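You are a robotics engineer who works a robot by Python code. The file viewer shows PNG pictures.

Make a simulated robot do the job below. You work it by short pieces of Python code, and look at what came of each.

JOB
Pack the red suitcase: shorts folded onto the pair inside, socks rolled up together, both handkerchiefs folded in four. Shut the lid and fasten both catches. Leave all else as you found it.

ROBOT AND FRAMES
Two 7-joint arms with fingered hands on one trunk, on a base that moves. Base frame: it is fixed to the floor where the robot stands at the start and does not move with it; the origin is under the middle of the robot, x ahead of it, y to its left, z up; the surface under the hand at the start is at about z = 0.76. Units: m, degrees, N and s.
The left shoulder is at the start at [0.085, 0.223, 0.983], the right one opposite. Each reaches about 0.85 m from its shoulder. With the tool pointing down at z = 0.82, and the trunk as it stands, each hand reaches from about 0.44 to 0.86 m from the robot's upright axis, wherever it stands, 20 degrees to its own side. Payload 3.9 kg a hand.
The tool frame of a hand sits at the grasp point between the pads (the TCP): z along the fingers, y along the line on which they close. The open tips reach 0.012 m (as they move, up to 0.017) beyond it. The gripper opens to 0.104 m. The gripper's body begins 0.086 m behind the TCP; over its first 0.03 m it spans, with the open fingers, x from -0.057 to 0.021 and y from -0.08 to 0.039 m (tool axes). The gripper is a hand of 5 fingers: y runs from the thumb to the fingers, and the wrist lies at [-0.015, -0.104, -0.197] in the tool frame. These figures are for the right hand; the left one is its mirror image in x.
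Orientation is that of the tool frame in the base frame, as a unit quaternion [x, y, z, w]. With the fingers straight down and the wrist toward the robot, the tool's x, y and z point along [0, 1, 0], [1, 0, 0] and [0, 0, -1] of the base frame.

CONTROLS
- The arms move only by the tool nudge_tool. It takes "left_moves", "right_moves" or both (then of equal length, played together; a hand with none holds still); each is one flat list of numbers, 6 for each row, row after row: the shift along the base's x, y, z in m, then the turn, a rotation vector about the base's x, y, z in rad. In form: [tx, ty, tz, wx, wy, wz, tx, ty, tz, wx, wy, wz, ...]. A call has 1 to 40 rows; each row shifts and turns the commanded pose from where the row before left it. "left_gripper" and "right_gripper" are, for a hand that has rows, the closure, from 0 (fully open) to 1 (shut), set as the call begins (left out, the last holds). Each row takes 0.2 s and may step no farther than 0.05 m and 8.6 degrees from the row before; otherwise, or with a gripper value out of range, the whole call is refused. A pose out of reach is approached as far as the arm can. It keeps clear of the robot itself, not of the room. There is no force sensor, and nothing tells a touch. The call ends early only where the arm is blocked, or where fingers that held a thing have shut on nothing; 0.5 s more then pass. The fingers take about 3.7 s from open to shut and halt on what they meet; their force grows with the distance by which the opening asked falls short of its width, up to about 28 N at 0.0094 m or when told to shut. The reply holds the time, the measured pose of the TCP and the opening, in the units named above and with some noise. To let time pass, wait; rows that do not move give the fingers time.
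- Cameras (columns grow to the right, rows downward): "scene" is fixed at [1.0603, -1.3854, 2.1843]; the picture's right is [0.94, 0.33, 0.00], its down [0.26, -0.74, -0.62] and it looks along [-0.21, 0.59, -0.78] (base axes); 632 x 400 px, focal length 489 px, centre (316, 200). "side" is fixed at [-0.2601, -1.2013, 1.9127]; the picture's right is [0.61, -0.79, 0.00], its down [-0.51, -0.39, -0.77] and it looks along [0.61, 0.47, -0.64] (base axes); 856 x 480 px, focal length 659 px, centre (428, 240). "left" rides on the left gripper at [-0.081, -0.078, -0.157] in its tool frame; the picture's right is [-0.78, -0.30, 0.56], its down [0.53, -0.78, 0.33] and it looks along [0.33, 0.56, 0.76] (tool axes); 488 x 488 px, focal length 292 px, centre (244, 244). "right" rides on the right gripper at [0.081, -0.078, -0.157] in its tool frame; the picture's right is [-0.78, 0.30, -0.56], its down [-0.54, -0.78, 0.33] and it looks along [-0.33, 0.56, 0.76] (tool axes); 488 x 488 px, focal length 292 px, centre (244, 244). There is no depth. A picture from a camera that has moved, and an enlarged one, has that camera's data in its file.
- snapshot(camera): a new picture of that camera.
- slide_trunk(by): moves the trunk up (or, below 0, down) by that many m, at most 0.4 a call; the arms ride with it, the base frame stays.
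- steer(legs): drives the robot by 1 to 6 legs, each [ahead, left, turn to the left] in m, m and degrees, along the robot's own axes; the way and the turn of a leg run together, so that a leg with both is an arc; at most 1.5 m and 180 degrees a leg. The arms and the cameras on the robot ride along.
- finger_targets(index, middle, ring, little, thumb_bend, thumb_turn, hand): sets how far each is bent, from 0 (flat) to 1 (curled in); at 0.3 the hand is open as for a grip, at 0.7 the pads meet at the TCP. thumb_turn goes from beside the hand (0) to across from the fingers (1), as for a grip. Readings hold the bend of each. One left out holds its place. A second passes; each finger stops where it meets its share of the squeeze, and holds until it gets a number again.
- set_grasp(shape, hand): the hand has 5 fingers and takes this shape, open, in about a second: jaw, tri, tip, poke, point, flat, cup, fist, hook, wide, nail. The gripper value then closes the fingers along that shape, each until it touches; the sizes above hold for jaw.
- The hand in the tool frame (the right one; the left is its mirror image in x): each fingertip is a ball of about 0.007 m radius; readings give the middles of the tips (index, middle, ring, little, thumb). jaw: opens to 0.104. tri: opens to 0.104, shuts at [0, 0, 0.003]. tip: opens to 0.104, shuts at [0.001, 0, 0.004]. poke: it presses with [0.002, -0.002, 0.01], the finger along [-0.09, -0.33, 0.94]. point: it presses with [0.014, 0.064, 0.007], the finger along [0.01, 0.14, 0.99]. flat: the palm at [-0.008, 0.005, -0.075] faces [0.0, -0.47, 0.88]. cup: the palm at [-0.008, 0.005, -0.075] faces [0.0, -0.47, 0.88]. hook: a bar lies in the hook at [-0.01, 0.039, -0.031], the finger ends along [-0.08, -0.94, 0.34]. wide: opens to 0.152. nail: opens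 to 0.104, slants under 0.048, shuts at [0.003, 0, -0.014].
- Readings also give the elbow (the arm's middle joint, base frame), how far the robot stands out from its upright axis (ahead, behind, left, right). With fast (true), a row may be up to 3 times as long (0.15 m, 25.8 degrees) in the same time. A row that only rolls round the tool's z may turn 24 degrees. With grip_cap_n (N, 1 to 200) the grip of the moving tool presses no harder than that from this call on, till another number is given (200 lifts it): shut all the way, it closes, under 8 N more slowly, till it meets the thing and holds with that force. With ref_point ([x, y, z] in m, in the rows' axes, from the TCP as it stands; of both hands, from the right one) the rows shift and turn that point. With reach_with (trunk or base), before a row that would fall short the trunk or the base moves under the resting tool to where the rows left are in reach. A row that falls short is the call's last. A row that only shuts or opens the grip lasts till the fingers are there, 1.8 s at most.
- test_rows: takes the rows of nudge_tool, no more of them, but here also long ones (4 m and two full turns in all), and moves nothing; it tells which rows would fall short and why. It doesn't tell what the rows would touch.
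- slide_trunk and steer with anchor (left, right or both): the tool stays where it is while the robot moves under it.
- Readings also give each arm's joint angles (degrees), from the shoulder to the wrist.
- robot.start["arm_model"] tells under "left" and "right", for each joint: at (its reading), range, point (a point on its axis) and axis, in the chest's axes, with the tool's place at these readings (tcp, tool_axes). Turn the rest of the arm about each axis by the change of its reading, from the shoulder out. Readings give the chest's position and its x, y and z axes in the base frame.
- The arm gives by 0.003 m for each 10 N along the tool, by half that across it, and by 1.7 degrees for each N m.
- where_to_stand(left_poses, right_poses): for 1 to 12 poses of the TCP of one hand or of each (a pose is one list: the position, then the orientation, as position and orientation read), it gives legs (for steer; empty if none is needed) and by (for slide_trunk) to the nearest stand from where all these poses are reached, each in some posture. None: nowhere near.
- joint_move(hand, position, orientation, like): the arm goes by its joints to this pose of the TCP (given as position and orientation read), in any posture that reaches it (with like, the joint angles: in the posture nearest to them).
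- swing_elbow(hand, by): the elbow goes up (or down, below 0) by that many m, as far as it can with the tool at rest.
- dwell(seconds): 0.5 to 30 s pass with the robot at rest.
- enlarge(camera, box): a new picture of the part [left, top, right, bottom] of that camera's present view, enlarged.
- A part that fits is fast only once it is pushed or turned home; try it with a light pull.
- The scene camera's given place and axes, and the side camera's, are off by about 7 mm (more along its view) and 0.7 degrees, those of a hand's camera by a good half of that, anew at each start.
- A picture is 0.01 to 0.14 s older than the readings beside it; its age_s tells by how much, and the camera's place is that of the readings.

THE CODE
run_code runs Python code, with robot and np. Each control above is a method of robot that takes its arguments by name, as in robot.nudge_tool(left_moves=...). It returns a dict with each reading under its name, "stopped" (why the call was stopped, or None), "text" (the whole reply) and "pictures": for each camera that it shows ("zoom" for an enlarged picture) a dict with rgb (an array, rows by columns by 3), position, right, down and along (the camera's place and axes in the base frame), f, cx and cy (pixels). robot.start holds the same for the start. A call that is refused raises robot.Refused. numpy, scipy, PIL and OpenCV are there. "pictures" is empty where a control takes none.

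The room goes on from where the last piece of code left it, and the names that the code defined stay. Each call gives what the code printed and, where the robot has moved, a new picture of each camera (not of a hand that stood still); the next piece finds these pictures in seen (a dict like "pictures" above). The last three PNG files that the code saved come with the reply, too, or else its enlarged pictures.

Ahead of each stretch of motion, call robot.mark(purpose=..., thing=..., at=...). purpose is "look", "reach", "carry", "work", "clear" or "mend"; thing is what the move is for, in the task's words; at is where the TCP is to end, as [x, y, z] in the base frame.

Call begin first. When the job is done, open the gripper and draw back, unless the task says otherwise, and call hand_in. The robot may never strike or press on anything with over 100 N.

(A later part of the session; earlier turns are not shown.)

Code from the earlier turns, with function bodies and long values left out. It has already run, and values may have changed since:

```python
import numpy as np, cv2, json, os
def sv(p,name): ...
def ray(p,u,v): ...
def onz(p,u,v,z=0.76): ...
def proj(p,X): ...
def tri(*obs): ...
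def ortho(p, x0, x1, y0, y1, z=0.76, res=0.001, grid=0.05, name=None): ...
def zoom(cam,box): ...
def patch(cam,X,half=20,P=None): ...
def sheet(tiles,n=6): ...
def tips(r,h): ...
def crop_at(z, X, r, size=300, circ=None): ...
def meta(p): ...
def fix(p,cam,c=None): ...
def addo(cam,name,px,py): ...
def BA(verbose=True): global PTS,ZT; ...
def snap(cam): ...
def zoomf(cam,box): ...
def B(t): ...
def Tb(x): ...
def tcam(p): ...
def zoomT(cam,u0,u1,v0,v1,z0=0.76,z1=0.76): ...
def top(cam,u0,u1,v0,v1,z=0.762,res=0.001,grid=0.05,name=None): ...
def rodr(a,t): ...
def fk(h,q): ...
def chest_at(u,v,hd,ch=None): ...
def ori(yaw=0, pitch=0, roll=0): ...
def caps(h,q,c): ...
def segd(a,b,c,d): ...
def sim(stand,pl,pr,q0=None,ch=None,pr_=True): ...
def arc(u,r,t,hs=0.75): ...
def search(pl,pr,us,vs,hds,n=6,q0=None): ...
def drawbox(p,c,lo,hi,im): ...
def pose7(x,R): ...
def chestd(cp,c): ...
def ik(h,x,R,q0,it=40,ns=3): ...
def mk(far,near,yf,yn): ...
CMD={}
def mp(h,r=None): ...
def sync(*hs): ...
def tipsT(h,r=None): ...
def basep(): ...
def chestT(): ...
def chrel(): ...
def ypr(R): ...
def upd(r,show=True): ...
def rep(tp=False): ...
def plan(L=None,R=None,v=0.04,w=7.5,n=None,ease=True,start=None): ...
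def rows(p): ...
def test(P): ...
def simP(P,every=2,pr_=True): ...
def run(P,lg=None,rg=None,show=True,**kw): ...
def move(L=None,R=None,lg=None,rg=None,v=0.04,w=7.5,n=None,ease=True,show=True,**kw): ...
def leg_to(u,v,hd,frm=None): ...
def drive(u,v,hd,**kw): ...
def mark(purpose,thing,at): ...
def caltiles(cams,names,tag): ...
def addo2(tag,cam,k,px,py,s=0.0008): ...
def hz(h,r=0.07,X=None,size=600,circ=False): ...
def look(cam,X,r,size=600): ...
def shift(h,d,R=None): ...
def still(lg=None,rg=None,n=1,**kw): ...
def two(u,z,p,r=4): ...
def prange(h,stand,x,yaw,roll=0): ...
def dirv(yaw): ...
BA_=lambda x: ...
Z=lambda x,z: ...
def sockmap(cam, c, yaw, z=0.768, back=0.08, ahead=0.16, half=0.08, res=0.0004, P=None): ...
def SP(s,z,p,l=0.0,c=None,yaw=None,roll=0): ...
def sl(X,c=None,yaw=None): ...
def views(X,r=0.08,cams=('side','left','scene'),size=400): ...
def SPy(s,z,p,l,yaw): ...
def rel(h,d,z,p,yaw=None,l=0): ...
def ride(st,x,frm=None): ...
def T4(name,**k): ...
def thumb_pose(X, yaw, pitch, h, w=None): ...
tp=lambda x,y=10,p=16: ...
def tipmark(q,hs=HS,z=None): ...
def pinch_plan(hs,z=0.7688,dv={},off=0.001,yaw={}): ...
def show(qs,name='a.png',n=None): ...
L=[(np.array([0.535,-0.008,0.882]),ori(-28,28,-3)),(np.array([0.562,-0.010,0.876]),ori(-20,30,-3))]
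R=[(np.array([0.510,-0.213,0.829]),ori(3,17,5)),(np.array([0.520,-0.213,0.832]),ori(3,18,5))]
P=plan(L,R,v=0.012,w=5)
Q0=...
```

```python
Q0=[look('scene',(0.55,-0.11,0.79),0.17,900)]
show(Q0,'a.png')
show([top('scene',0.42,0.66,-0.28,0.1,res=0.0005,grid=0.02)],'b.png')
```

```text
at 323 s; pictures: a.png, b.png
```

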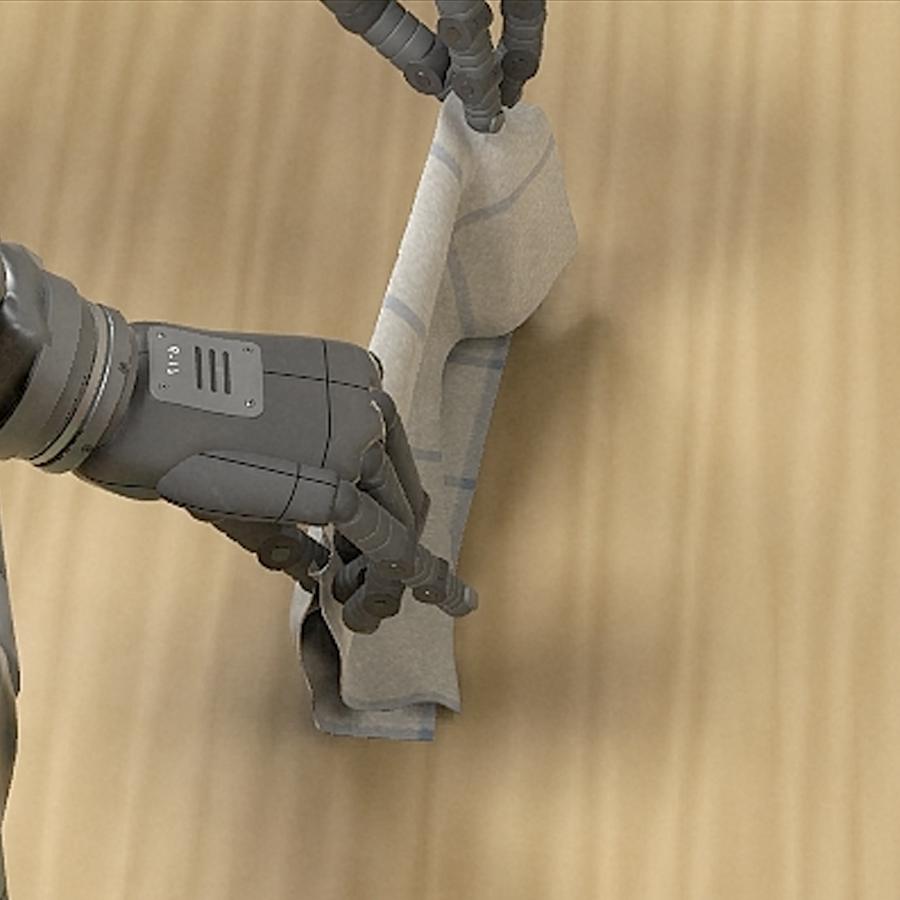

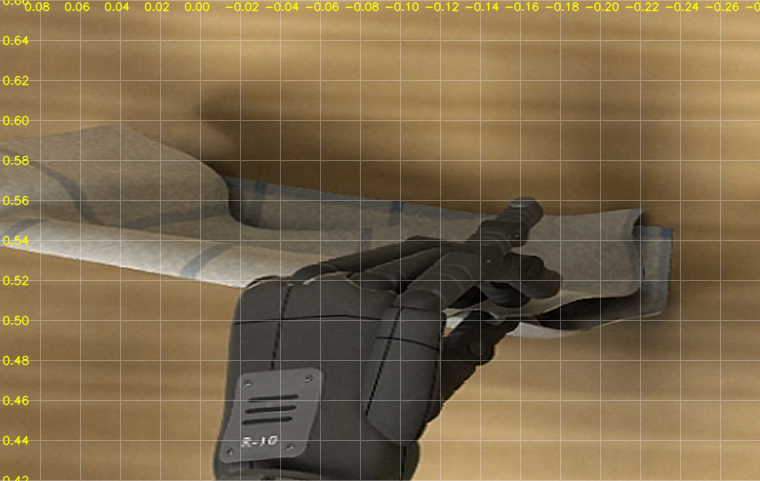

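```python
pl=[(0.556,0.860,-20,30),(0.535,0.836,-18,28),(0.506,0.808,-15,26),(0.484,0.785,-12,24)]
pr=[(0.514,0.826,17),(0.500,0.814,15),(0.482,0.798,13),(0.464,0.782,12)]
L=[(np.array([u,-0.005+0.001*i,z]),ori(y,p,-3)) for i,(u,z,y,p) in enumerate(pl)]
R=[(np.array([u,-0.214,z]),ori(2,p,4)) for u,z,p in pr]
P=plan(L,R,v=0.014,w=5);print(len(P['left']),test(P)['text'][:30],simP(P,pr_=False))
mark('work','white handkerchief (first fold)',L[-1][0])
k=4
run({h:p[:k+1] for h,p in P.items()})
show([look('scene',(0.54,-0.11,0.79),0.17,800)],'a.png')
```

```text
left hand would fall short: row 7, 8, 9, 10 (row 7: joint 4 at its end (1 is at the shoulder); short by 0.003 m and 0.0 degrees; the last pose is in reach with the trunk moved by 0.05 m; with reach_with the robot looks for a place from which the rows are in reach)
left fingertips at the last pose, as now bent (base frame): [[0.465, 0.136, 0.783], [0.463, 0.156, 0.782], [0.46, 0.171, 0.783], [0.455, 0.185, 0.795], [0.456, 0.145, 0.78]]
right fingertips at the last pose, as now bent (base frame): [[0.502, -0.06, 0.78], [0.507, -0.077, 0.779], [0.516, -0.09, 0.781], [0.555, -0.094, 0.799], [0.491, -0.069, 0.778]]
11 left hand would fall short: ro [np.float64(0.024119242653059238), np.float64(0.04718324226524903), np.float64(0.09999713438665311)]
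t=324.1 base [ 0.032 -0.137  0.8  ] trunk [-0.121, 0.27]
  left [ 0.536  -0.0041  0.8381] [-18.2  28.3  -3. ] err [-0.6 -0.   0.4] w 0.0 q [107  62 -98 140  22 -58  82] bend [0.71, 0.71, 0.72, 0.72, 0.71, 1.0]
  right [ 0.4998 -0.2146  0.8154] [ 2.  15.3  3.9] err [-1.2 -0.6  0.5] w 0.0 q [ 108   39  -95  140 -143   92  -79] bend [0.72, 0.73, 0.72, 0.46, 0.62, 1.0]
at 324 s; pictures: scene, right, left, side, a.png
```

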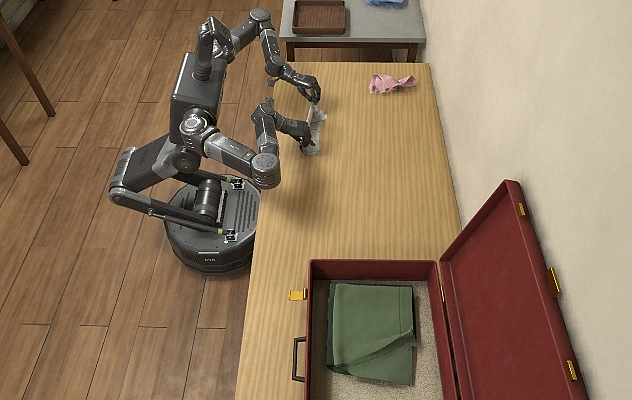

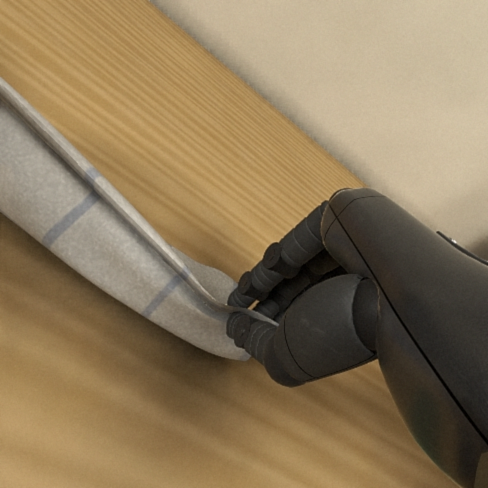

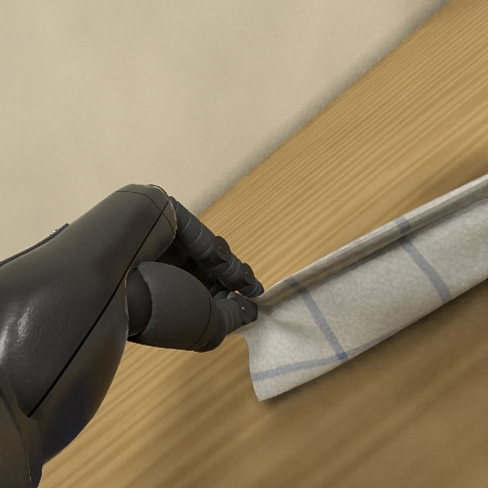

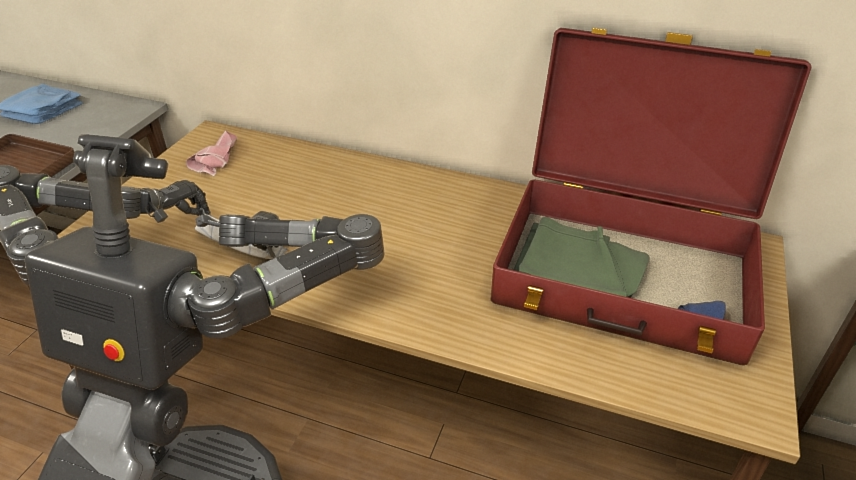

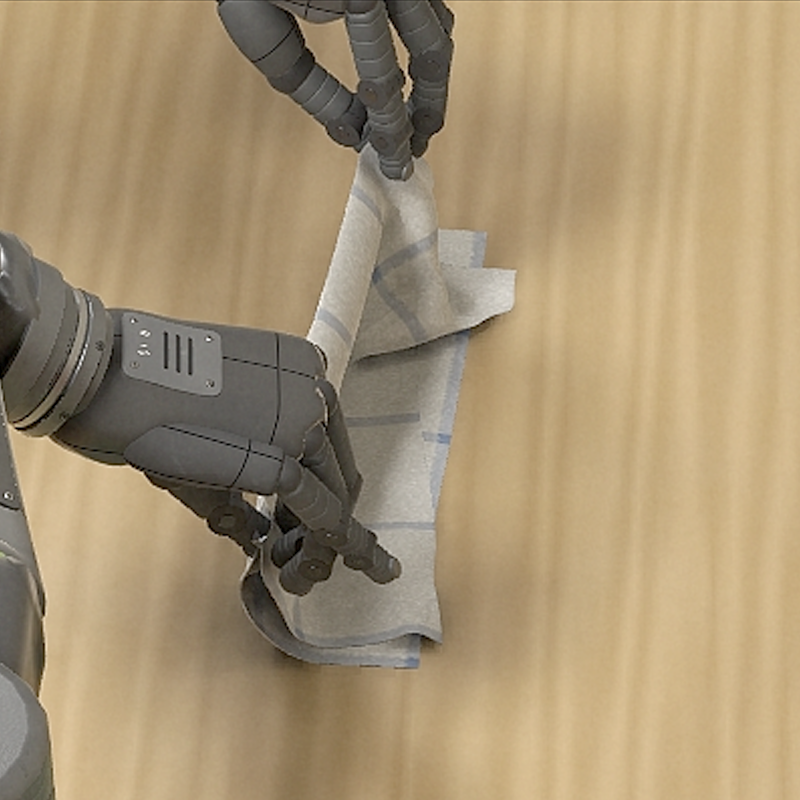

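```python
pl=[(0.508,0.812,-17,20),(0.478,0.784,-15,12)]
pr=[(0.482,0.798,13),(0.460,0.782,11)]
L=[(np.array([u,-0.002+0.002*i,z]),ori(y,p,-3)) for i,(u,z,y,p) in enumerate(pl)]
R=[(np.array([u,-0.214,z]),ori(1,p,3)) for u,z,p in pr]
P=plan(L,R,v=0.014,w=5);r=test(P);print(len(P['left']),simP(P,pr_=False))
if r['text'].startswith('every'):
    run(P)
    show([look('scene',(0.52,-0.11,0.78),0.17,800),top('scene',0.40,0.64,-0.28,0.1,res=0.0005,grid=0.02)],'a.png')
```

```text
every row is in reach
left fingertips at the last pose, as now bent (base frame): [[0.458, 0.136, 0.781], [0.457, 0.156, 0.78], [0.455, 0.171, 0.782], [0.453, 0.186, 0.795], [0.449, 0.145, 0.78]]
right fingertips at the last pose, as now bent (base frame): [[0.498, -0.061, 0.78], [0.503, -0.079, 0.779], [0.511, -0.092, 0.781], [0.551, -0.096, 0.799], [0.487, -0.07, 0.779]]
8 [np.float64(0.0057636336316364885), np.float64(0.041581874398684174), np.float64(0.09622456209610397)]
t=325.8 base [ 0.032 -0.137  0.8  ] trunk [-0.121, 0.27]
  left [ 0.477  -0.0002  0.7848] [-14.9  11.9  -3.2] err [-1.  -0.2  0.8] w 0.0 q [ 108   59 -101  144   36  -68   83] bend [0.71, 0.71, 0.72, 0.72, 0.72, 1.0]
  right [ 0.4593 -0.214   0.7834] [ 1.1 11.2  2.9] err [-0.7 -0.   1.4] w 0.0 q [ 104   36  -97  144 -144   98  -73] bend [0.72, 0.73, 0.72, 0.46, 0.62, 1.0]
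at 326 s; pictures: scene, right, left, side, a.png
```

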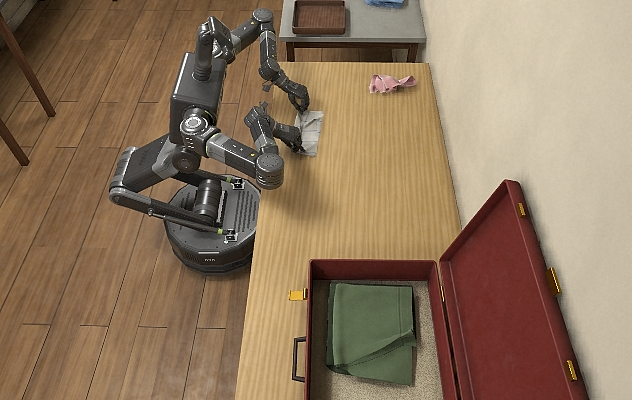

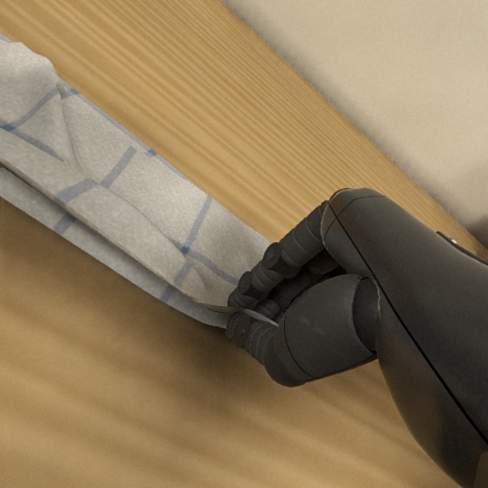

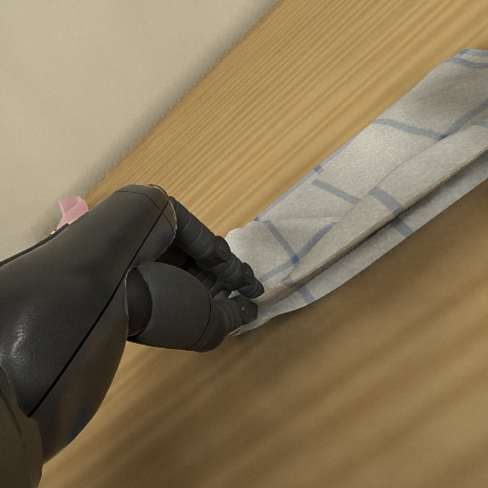

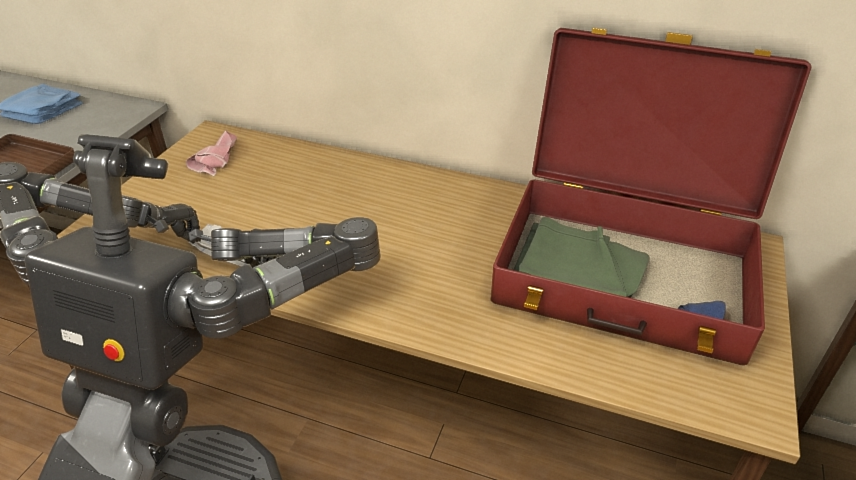

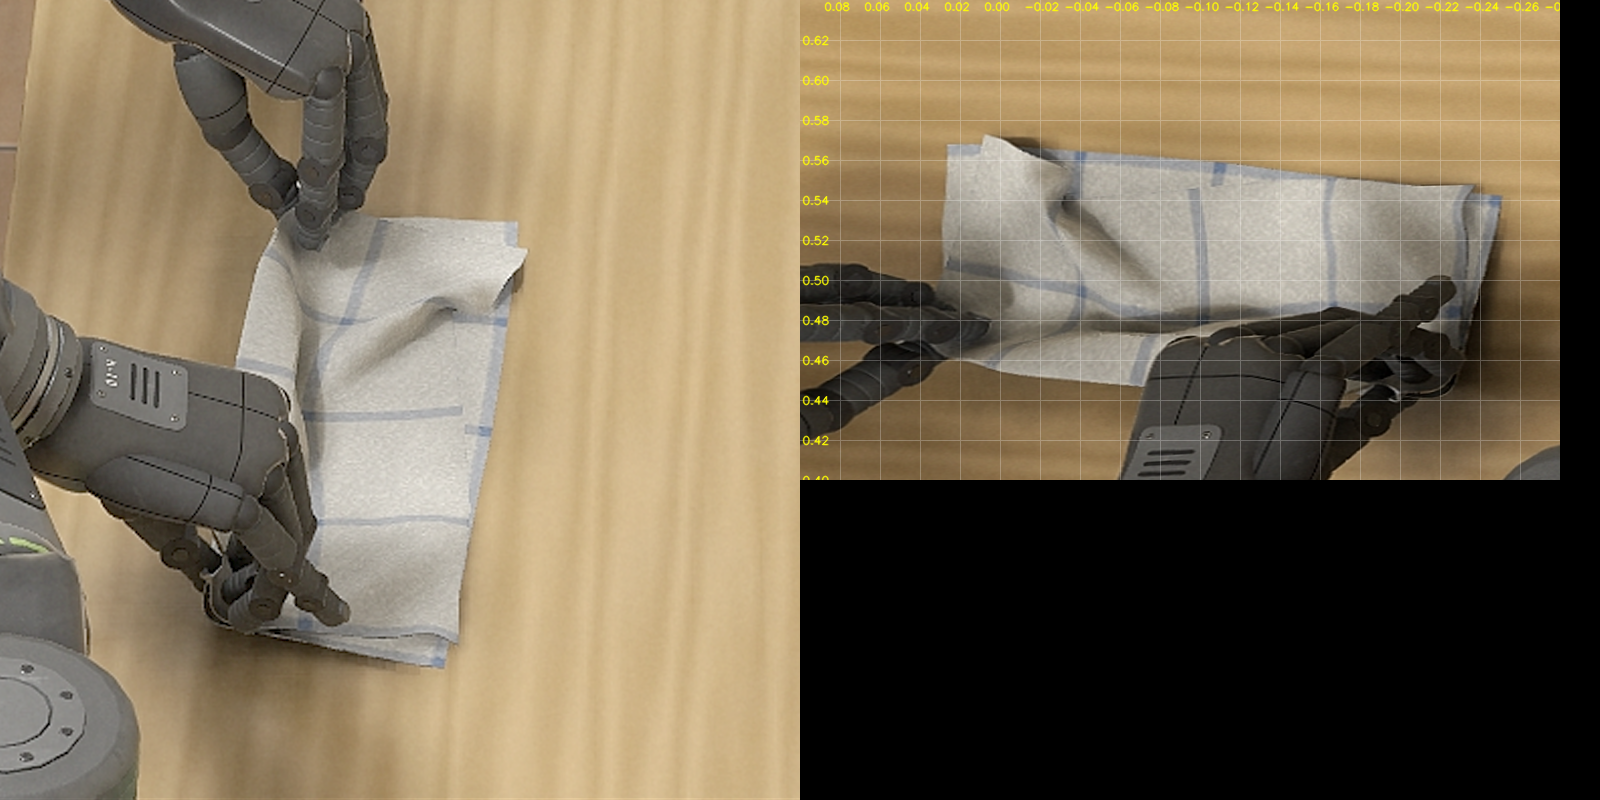

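```python
mark('clear','white handkerchief',(0.47,-0.30,0.88))
move([shift('left',(-0.001,0,0.003))],[shift('right',(-0.001,0,0.003))],lg=0.66,rg=0.66,n=5,ease=False,show=False)
L=[(np.array([0.474,0.002,0.83]),ori(-18,8,-2)),(np.array([0.485,-0.01,0.86]),ori(-45,4,0))]
R=[(np.array([0.457,-0.218,0.83]),ori(1,8,3)),(np.array([0.48,-0.33,0.88]),ori(0,6,0))]
P=plan(L,R,v=0.03);r=test(P);print(simP(P,pr_=False))
run(P)
show([look('scene',(0.50,-0.11,0.77),0.17,700),look('left',(0.50,-0.11,0.77),0.15,700),top('scene',0.36,0.64,-0.28,0.07,res=0.0005,grid=0.02),top('side',0.36,0.64,-0.28,0.07,res=0.0005,grid=0.02)],'a.png',2)
```

```text
every row is in reach
left fingertips at the last pose, as now bent (base frame): [[0.485, 0.119, 0.858], [0.492, 0.134, 0.858], [0.5, 0.149, 0.862], [0.508, 0.162, 0.875], [0.442, 0.148, 0.856]]
right fingertips at the last pose, as now bent (base frame): [[0.579, -0.158, 0.879], [0.584, -0.174, 0.879], [0.588, -0.189, 0.883], [0.593, -0.203, 0.896], [0.532, -0.179, 0.875]]
[np.float64(0.0068318658210453475), np.float64(0.042670303099239304), np.float64(0.08328207359577561)]
t=329.8 base [ 0.032 -0.137  0.8  ] trunk [-0.121, 0.27]
  left [ 0.4847 -0.0108  0.8606] [-45.1   4.2  -0.1] err [-0.3 -0.8  0.6] w 0.0345 q [121  60 -94 130  83 -55  30] bend [0.56, 0.57, 0.56, 0.56, 0.57, 1.0]
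  right [ 0.4791 -0.3312  0.881 ] [0.3 6.1 0.2] err [-0.9 -1.2  1. ] w 0.0357 q [ 116   62  -82  141 -115   89 -102] bend [0.56, 0.56, 0.57, 0.57, 0.56, 1.0]
at 330 s; pictures: scene, right, left, side, a.png
```

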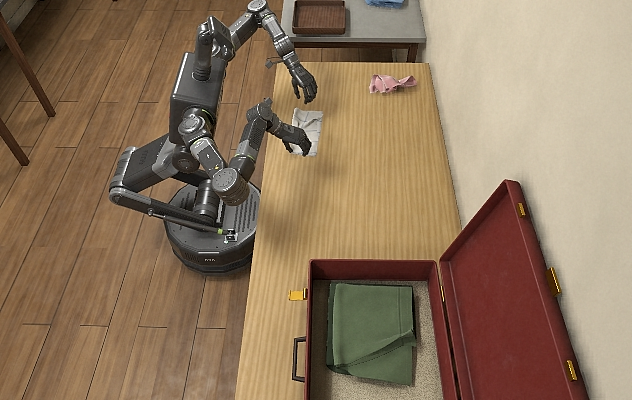

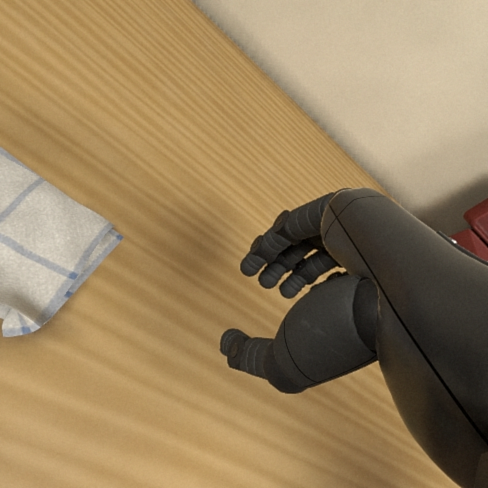

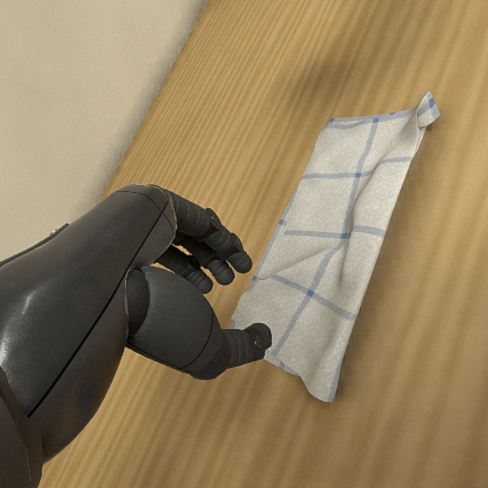

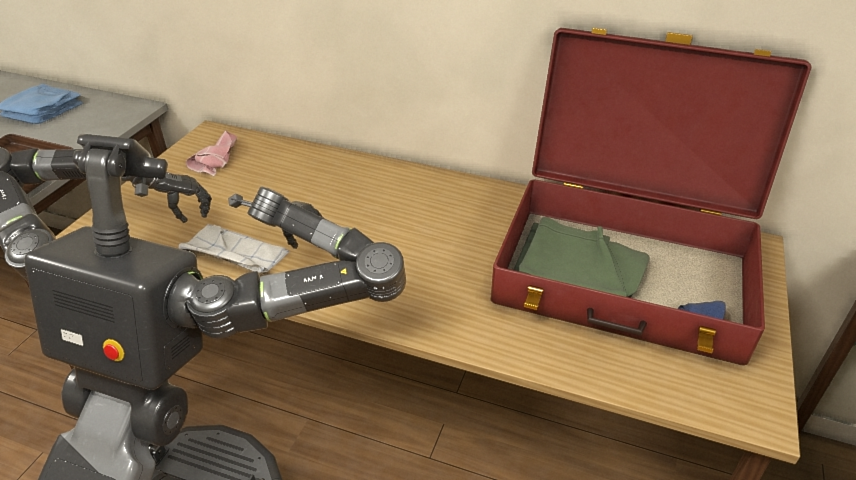

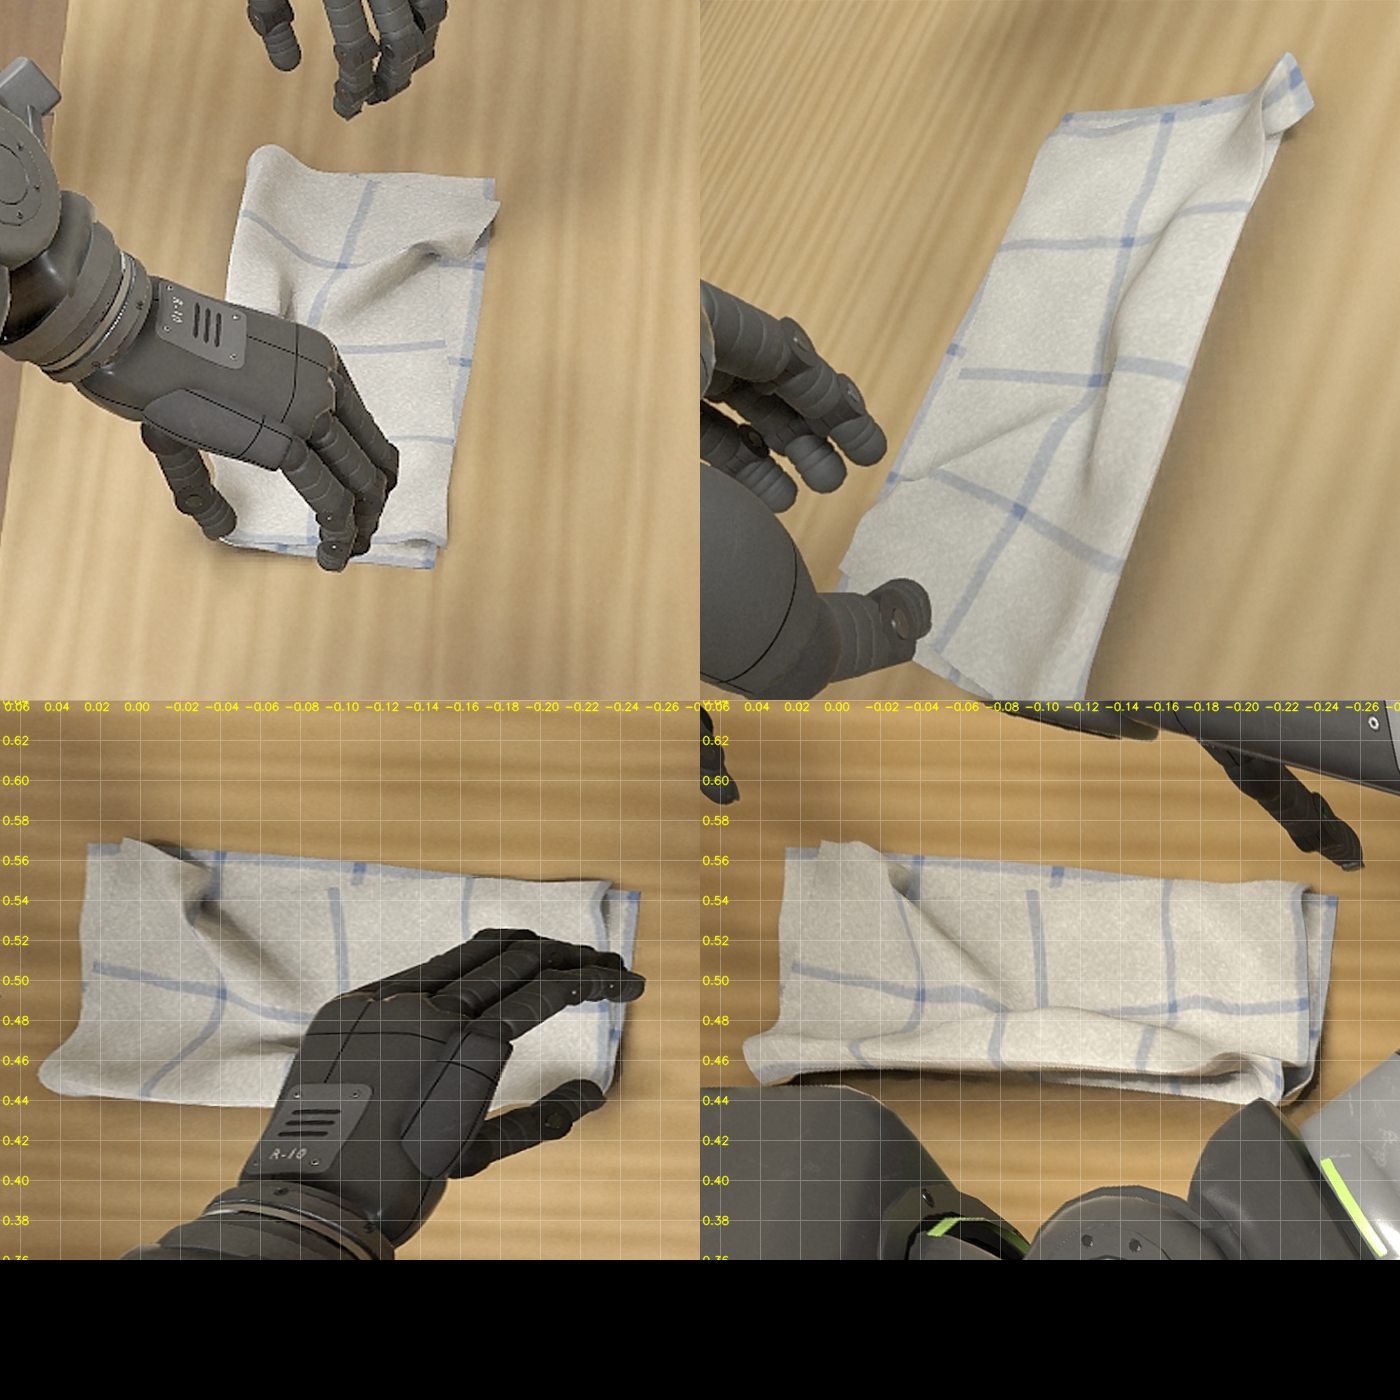

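```python
L=[(np.array([0.487,-0.075,0.84]),ori(-80,1,0)),(np.array([0.488,-0.105,0.802]),ori(-95,0,0))]
R=[(np.array([0.475,-0.39,0.90]),ori(-3,6,0)),(np.array([0.47,-0.43,0.92]),ori(-5,6,0))]
P=plan(L,R,v=0.025);r=test(P);print(simP(P,pr_=False))
```

```text
every row is in reach
left fingertips at the last pose, as now bent (base frame): [[0.496, 0.02, 0.799], [0.512, 0.025, 0.799], [0.529, 0.028, 0.803], [0.544, 0.029, 0.815], [0.491, 0.072, 0.8]]
right fingertips at the last pose, as now bent (base frame): [[0.6, -0.258, 0.919], [0.604, -0.275, 0.919], [0.607, -0.29, 0.923], [0.611, -0.305, 0.936], [0.552, -0.275, 0.915]]
[np.float64(1.1716516733699144e-06), np.float64(0.1899689635179702), np.float64(0.12327386002960355)]
at 330 s; pictures: scene, side
```

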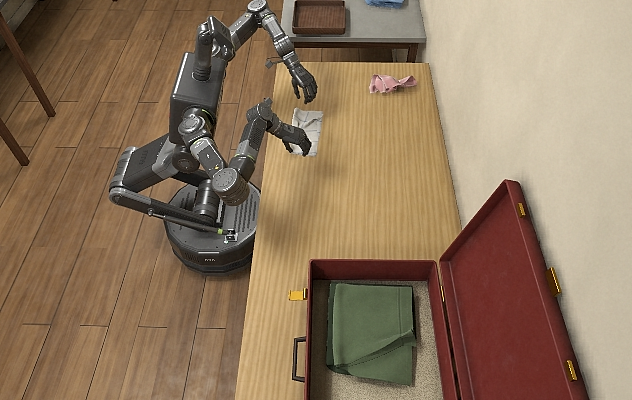

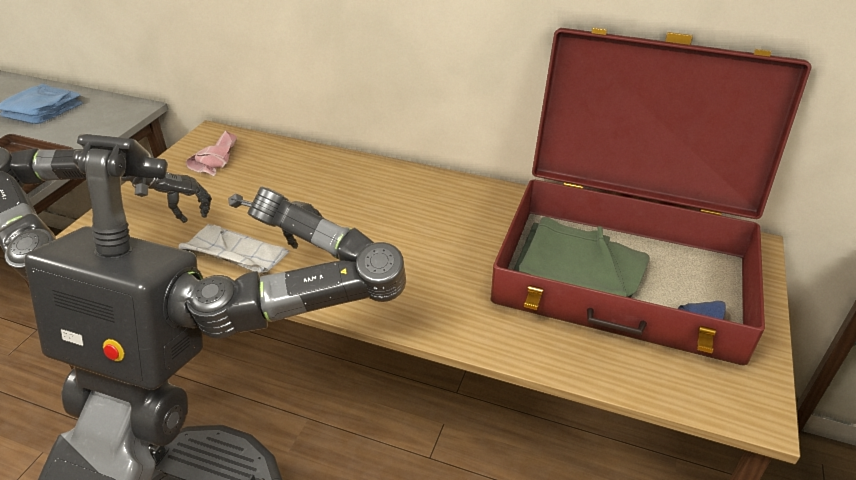

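```python
R=[(np.array([0.45,-0.42,0.92]),ori(-12,6,0)),(np.array([0.40,-0.50,0.96]),ori(-25,6,0))]
P=plan(L,R,v=0.025);r=test(P);print(simP(P,pr_=False))
mark('reach','white handkerchief middle',(0.488,-0.105,0.771))
if r['text'].startswith('every'):
    run(P,lg=0.3)
    show([tipmark(look('left',(0.49,-0.105,0.765),0.1,700),['left'],0.765),tipmark(look('scene',(0.50,-0.11,0.77),0.17,700),['left'],0.765),tipmark(look('side',(0.50,-0.11,0.77),0.15,700),['left'],0.765),top('left',0.38,0.62,-0.28,0.07,res=0.0005,grid=0.02)],'a.png',2)
    print(tipsT('left'))
```

```text
every row is in reach
left fingertips at the last pose, as now bent (base frame): [[0.496, 0.02, 0.799], [0.512, 0.025, 0.799], [0.529, 0.028, 0.803], [0.544, 0.029, 0.815], [0.491, 0.071, 0.8]]
right fingertips at the last pose, as now bent (base frame): [[0.557, -0.354, 0.959], [0.555, -0.371, 0.959], [0.552, -0.387, 0.963], [0.551, -0.402, 0.976], [0.506, -0.354, 0.955]]
[np.float64(0.0005885904283549243), np.float64(0.1899689635179702), np.float64(0.12327386002960355)]
t=333.0 base [ 0.032 -0.137  0.8  ] trunk [-0.121, 0.27]
  left [ 0.4872 -0.105   0.8028] [-94.9  -0.    0. ] err [-0.8  0.   0.8] w 0.0741 q [108  38 -91 107 111 -57 -32] bend [0.42, 0.42, 0.42, 0.42, 0.41, 0.99]
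  right [ 0.3992 -0.5002  0.9604] [-24.9   6.1  -0.2] err [-0.8 -0.2  0.4] w 0.0357 q [ 127   89  -67  142  -97  107 -110] bend [0.56, 0.56, 0.57, 0.57, 0.56, 1.0]
[[ 0.4773 -0.1467  0.7977]
 [ 0.4942 -0.1487  0.7988]
 [ 0.5124 -0.1513  0.8011]
 [ 0.5246 -0.1544  0.8151]
 [ 0.4898 -0.0602  0.7997]]
at 333 s; pictures: scene, right, left, side, a.png
```

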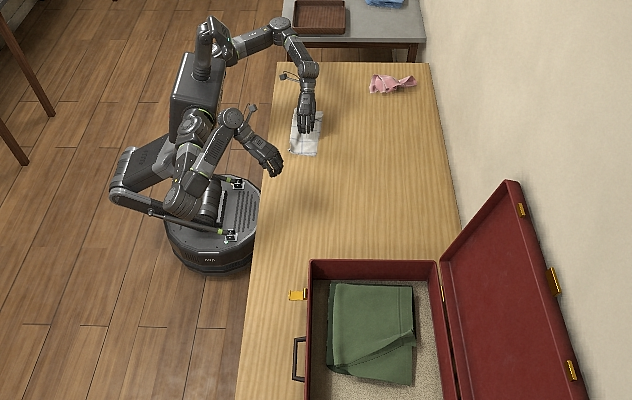

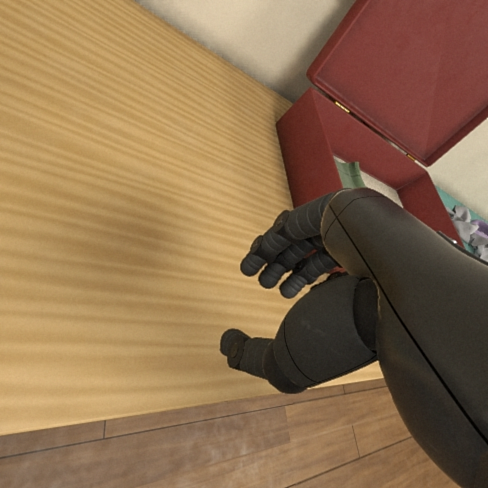

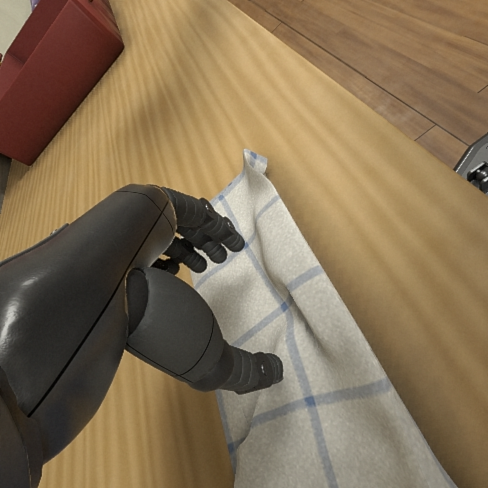

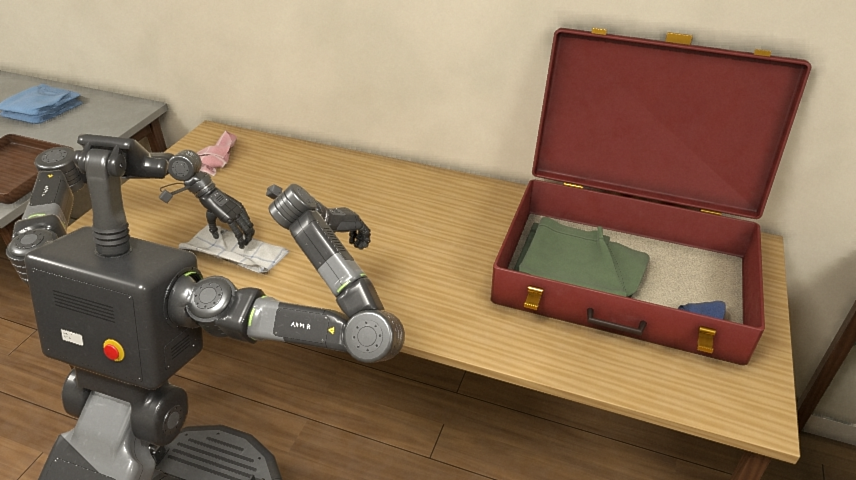

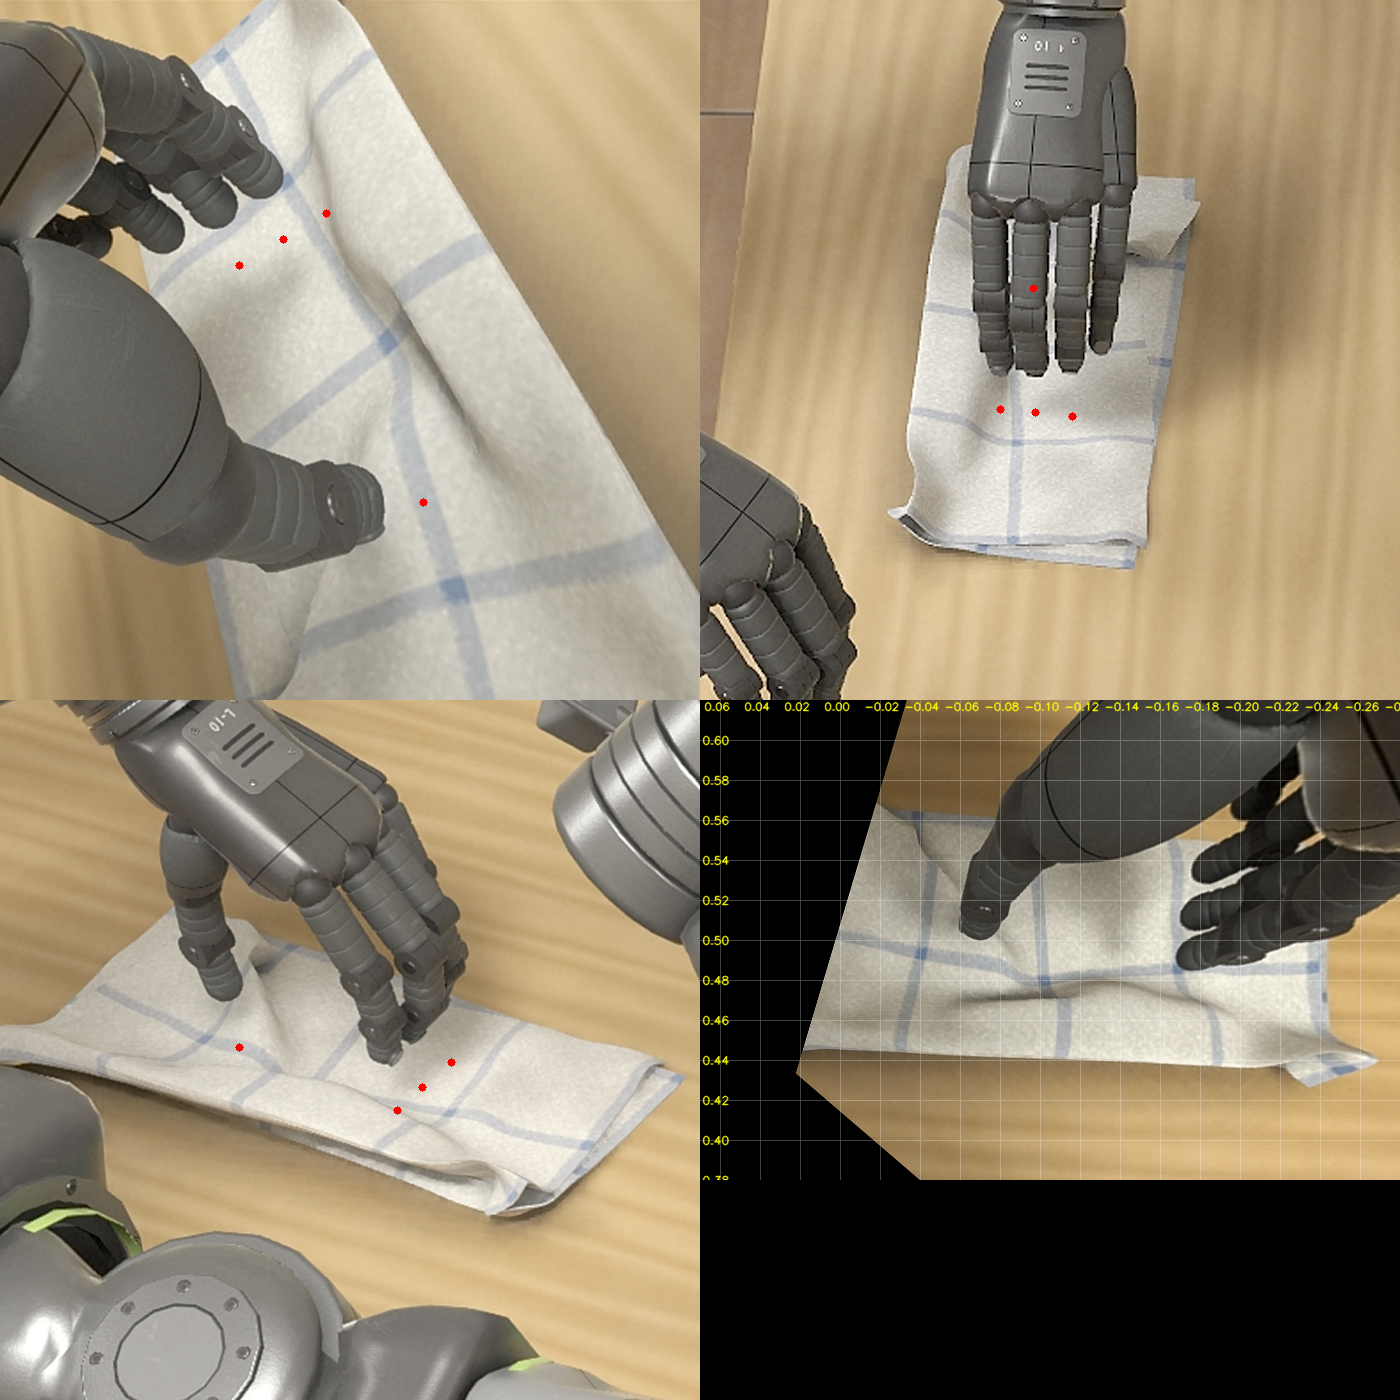

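```python
move(L=[(np.array([0.493,-0.1055,0.7690]),ori(-95,0,0))],v=0.015)
print(tipsT('left')[:,2])
mark('work','white handkerchief (second fold)',(0.493,-0.1055,0.77))
try:
    move(L=[(np.array([0.493,-0.1055,0.7695]),ori(-95,1.5,0))],lg=1,n=14,ease=False)
except RuntimeError: pass
show([hz('left',0.08,size=700),look('side',(0.50,-0.11,0.77),0.15,700),top('scene',0.38,0.62,-0.28,0.07,res=0.0005,grid=0.02),top('side',0.38,0.62,-0.28,0.07,res=0.0005,grid=0.02)],'a.png',2)
```

```text
t=334.3 base [ 0.032 -0.137  0.8  ] trunk [-0.121, 0.27]
  left [ 0.4921 -0.1061  0.7718] [-94.9   0.2   0.1] err [-0.9 -0.6  2.8] w 0.0741 q [104  37 -92 106 108 -55 -34] bend [0.42, 0.42, 0.42, 0.42, 0.41, 0.99]
  right [ 0.3991 -0.5004  0.9605] [-24.9   6.1  -0.2] err [-0.9 -0.4  0.5] w 0.0357 q [ 127   89  -67  142  -98  107 -110] bend [0.56, 0.56, 0.57, 0.57, 0.56, 1.0]
[0.7669 0.768  0.7703 0.7844 0.7685]
t=337.6 base [ 0.032 -0.137  0.8  ] trunk [-0.121, 0.27]
  left [ 0.4926 -0.1058  0.7734] [-94.8   1.2   0.1] err [-0.4 -0.3  3.9] w 0.0009 q [104  38 -92 106 109 -54 -35] bend [0.71, 0.71, 0.72, 0.44, 0.66, 1.0]
  right [ 0.3991 -0.5005  0.9606] [-24.9   6.2  -0.1] err [-0.9 -0.5  0.6] w 0.0357 q [ 127   89  -67  142  -98  107 -110] bend [0.56, 0.56, 0.57, 0.57, 0.56, 1.0]
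at 338 s; pictures: scene, left, side, a.png
```

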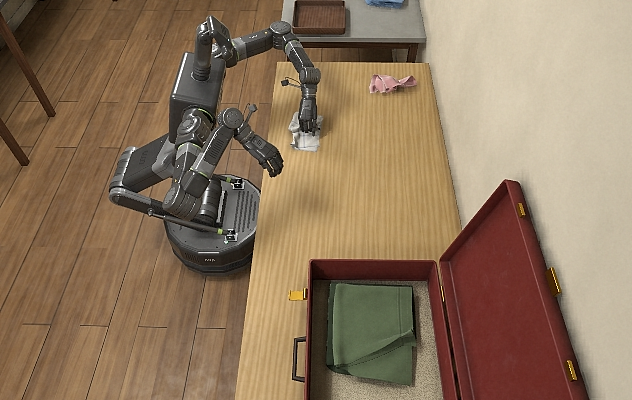

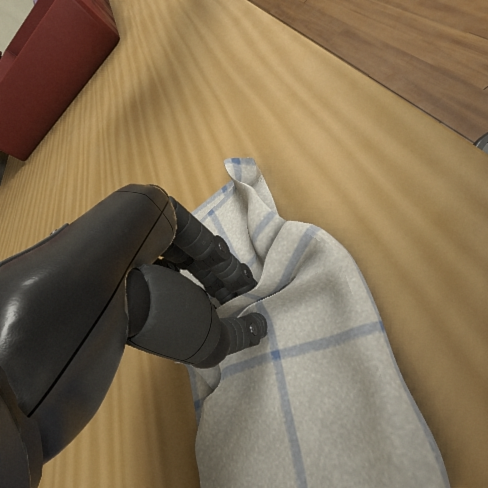

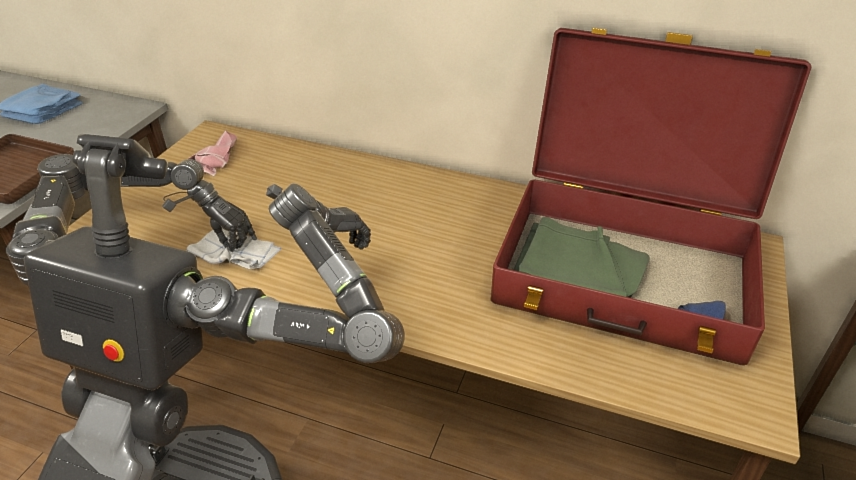

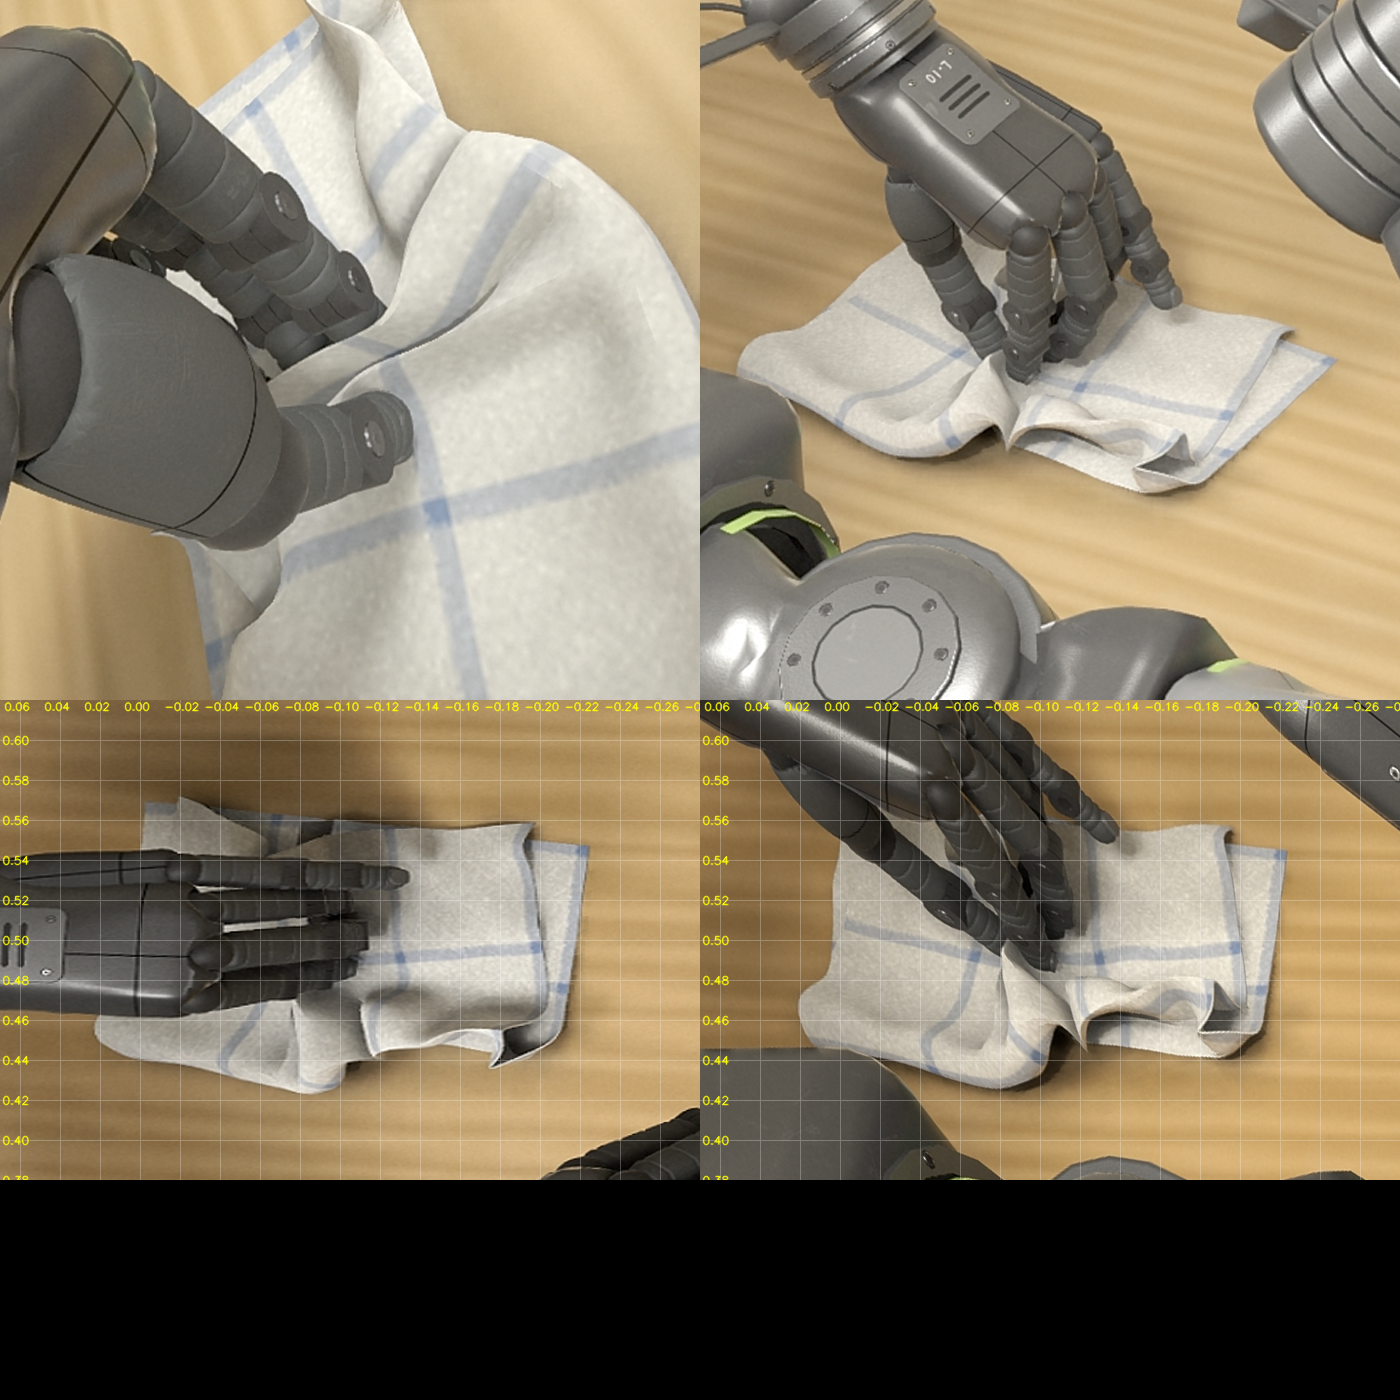

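```python
move(L=[(np.array([0.493,-0.106,0.83]),ori(-94,2,0)),(np.array([0.495,-0.106,0.905]),ori(-92,4,0))],v=0.02)
X=(0.495,-0.106,0.85)
show([hz('left',0.1,X=X,size=600),look('side',X,0.12,600),look('scene',X,0.12,600),look('right',X,0.12,600)],'a.png',2)
```

```text
t=339.7 base [ 0.032 -0.137  0.8  ] trunk [-0.121, 0.27]
  left [ 0.4946 -0.1065  0.9061] [-92.1   4.    0.2] err [-0.4 -0.5  1.1] w 0.0 q [116  38 -84 104 120 -63 -29] bend [0.7, 0.71, 0.72, 0.48, 0.66, 1.0]
  right [ 0.3994 -0.5005  0.9607] [-24.9   6.1  -0.2] err [-0.6 -0.5  0.7] w 0.0357 q [ 127   89  -67  141  -97  107 -110] bend [0.56, 0.56, 0.57, 0.57, 0.56, 1.0]
Traceback (most recent call last):
  File "code136", line 3, in <module>
    show([hz('left',0.1,X=X,size=600),look('side',X,0.12,600),look('scene',X,0.12,600),look('right',X,0.12,600)],'a.png',2)
                                                                                       ~~~~^^^^^^^^^^^^^^^^^^^^
  File "code18", line 12, in look
    z=tcam(zoomf(cam,[max(0,uv[0]-hp),max(0,uv[1]-hp),min(W,uv[0]+hp+1),min(H,uv[1]+hp+1)]))
           ~~~~~^^^^^^^^^^^^^^^^^^^^^^^^^^^^^^^^^^^^^^^^^^^^^^^^^^^^^^^^^^^^^^^^^^^^^^^^^^^
  File "code8", line 3, in zoomf
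    def zoomf(cam,box): return fix(zoom(cam,box),cam)
                                   ~~~~^^^^^^^^^
  File "code2", line 38, in zoom
    return robot.enlarge(camera=cam,box=list(map(int,box)))['pictures']['zoom']
           ~~~~~~~~~~~~~^^^^^^^^^^^^^^^^^^^^^^^^^^^^^^^^^^^
Refused: -773 is not a number from 0 to 488
at 340 s; pictures: scene, left, side, 1170_zoom.png, 1172_zoom.png, 1174_zoom.png
```

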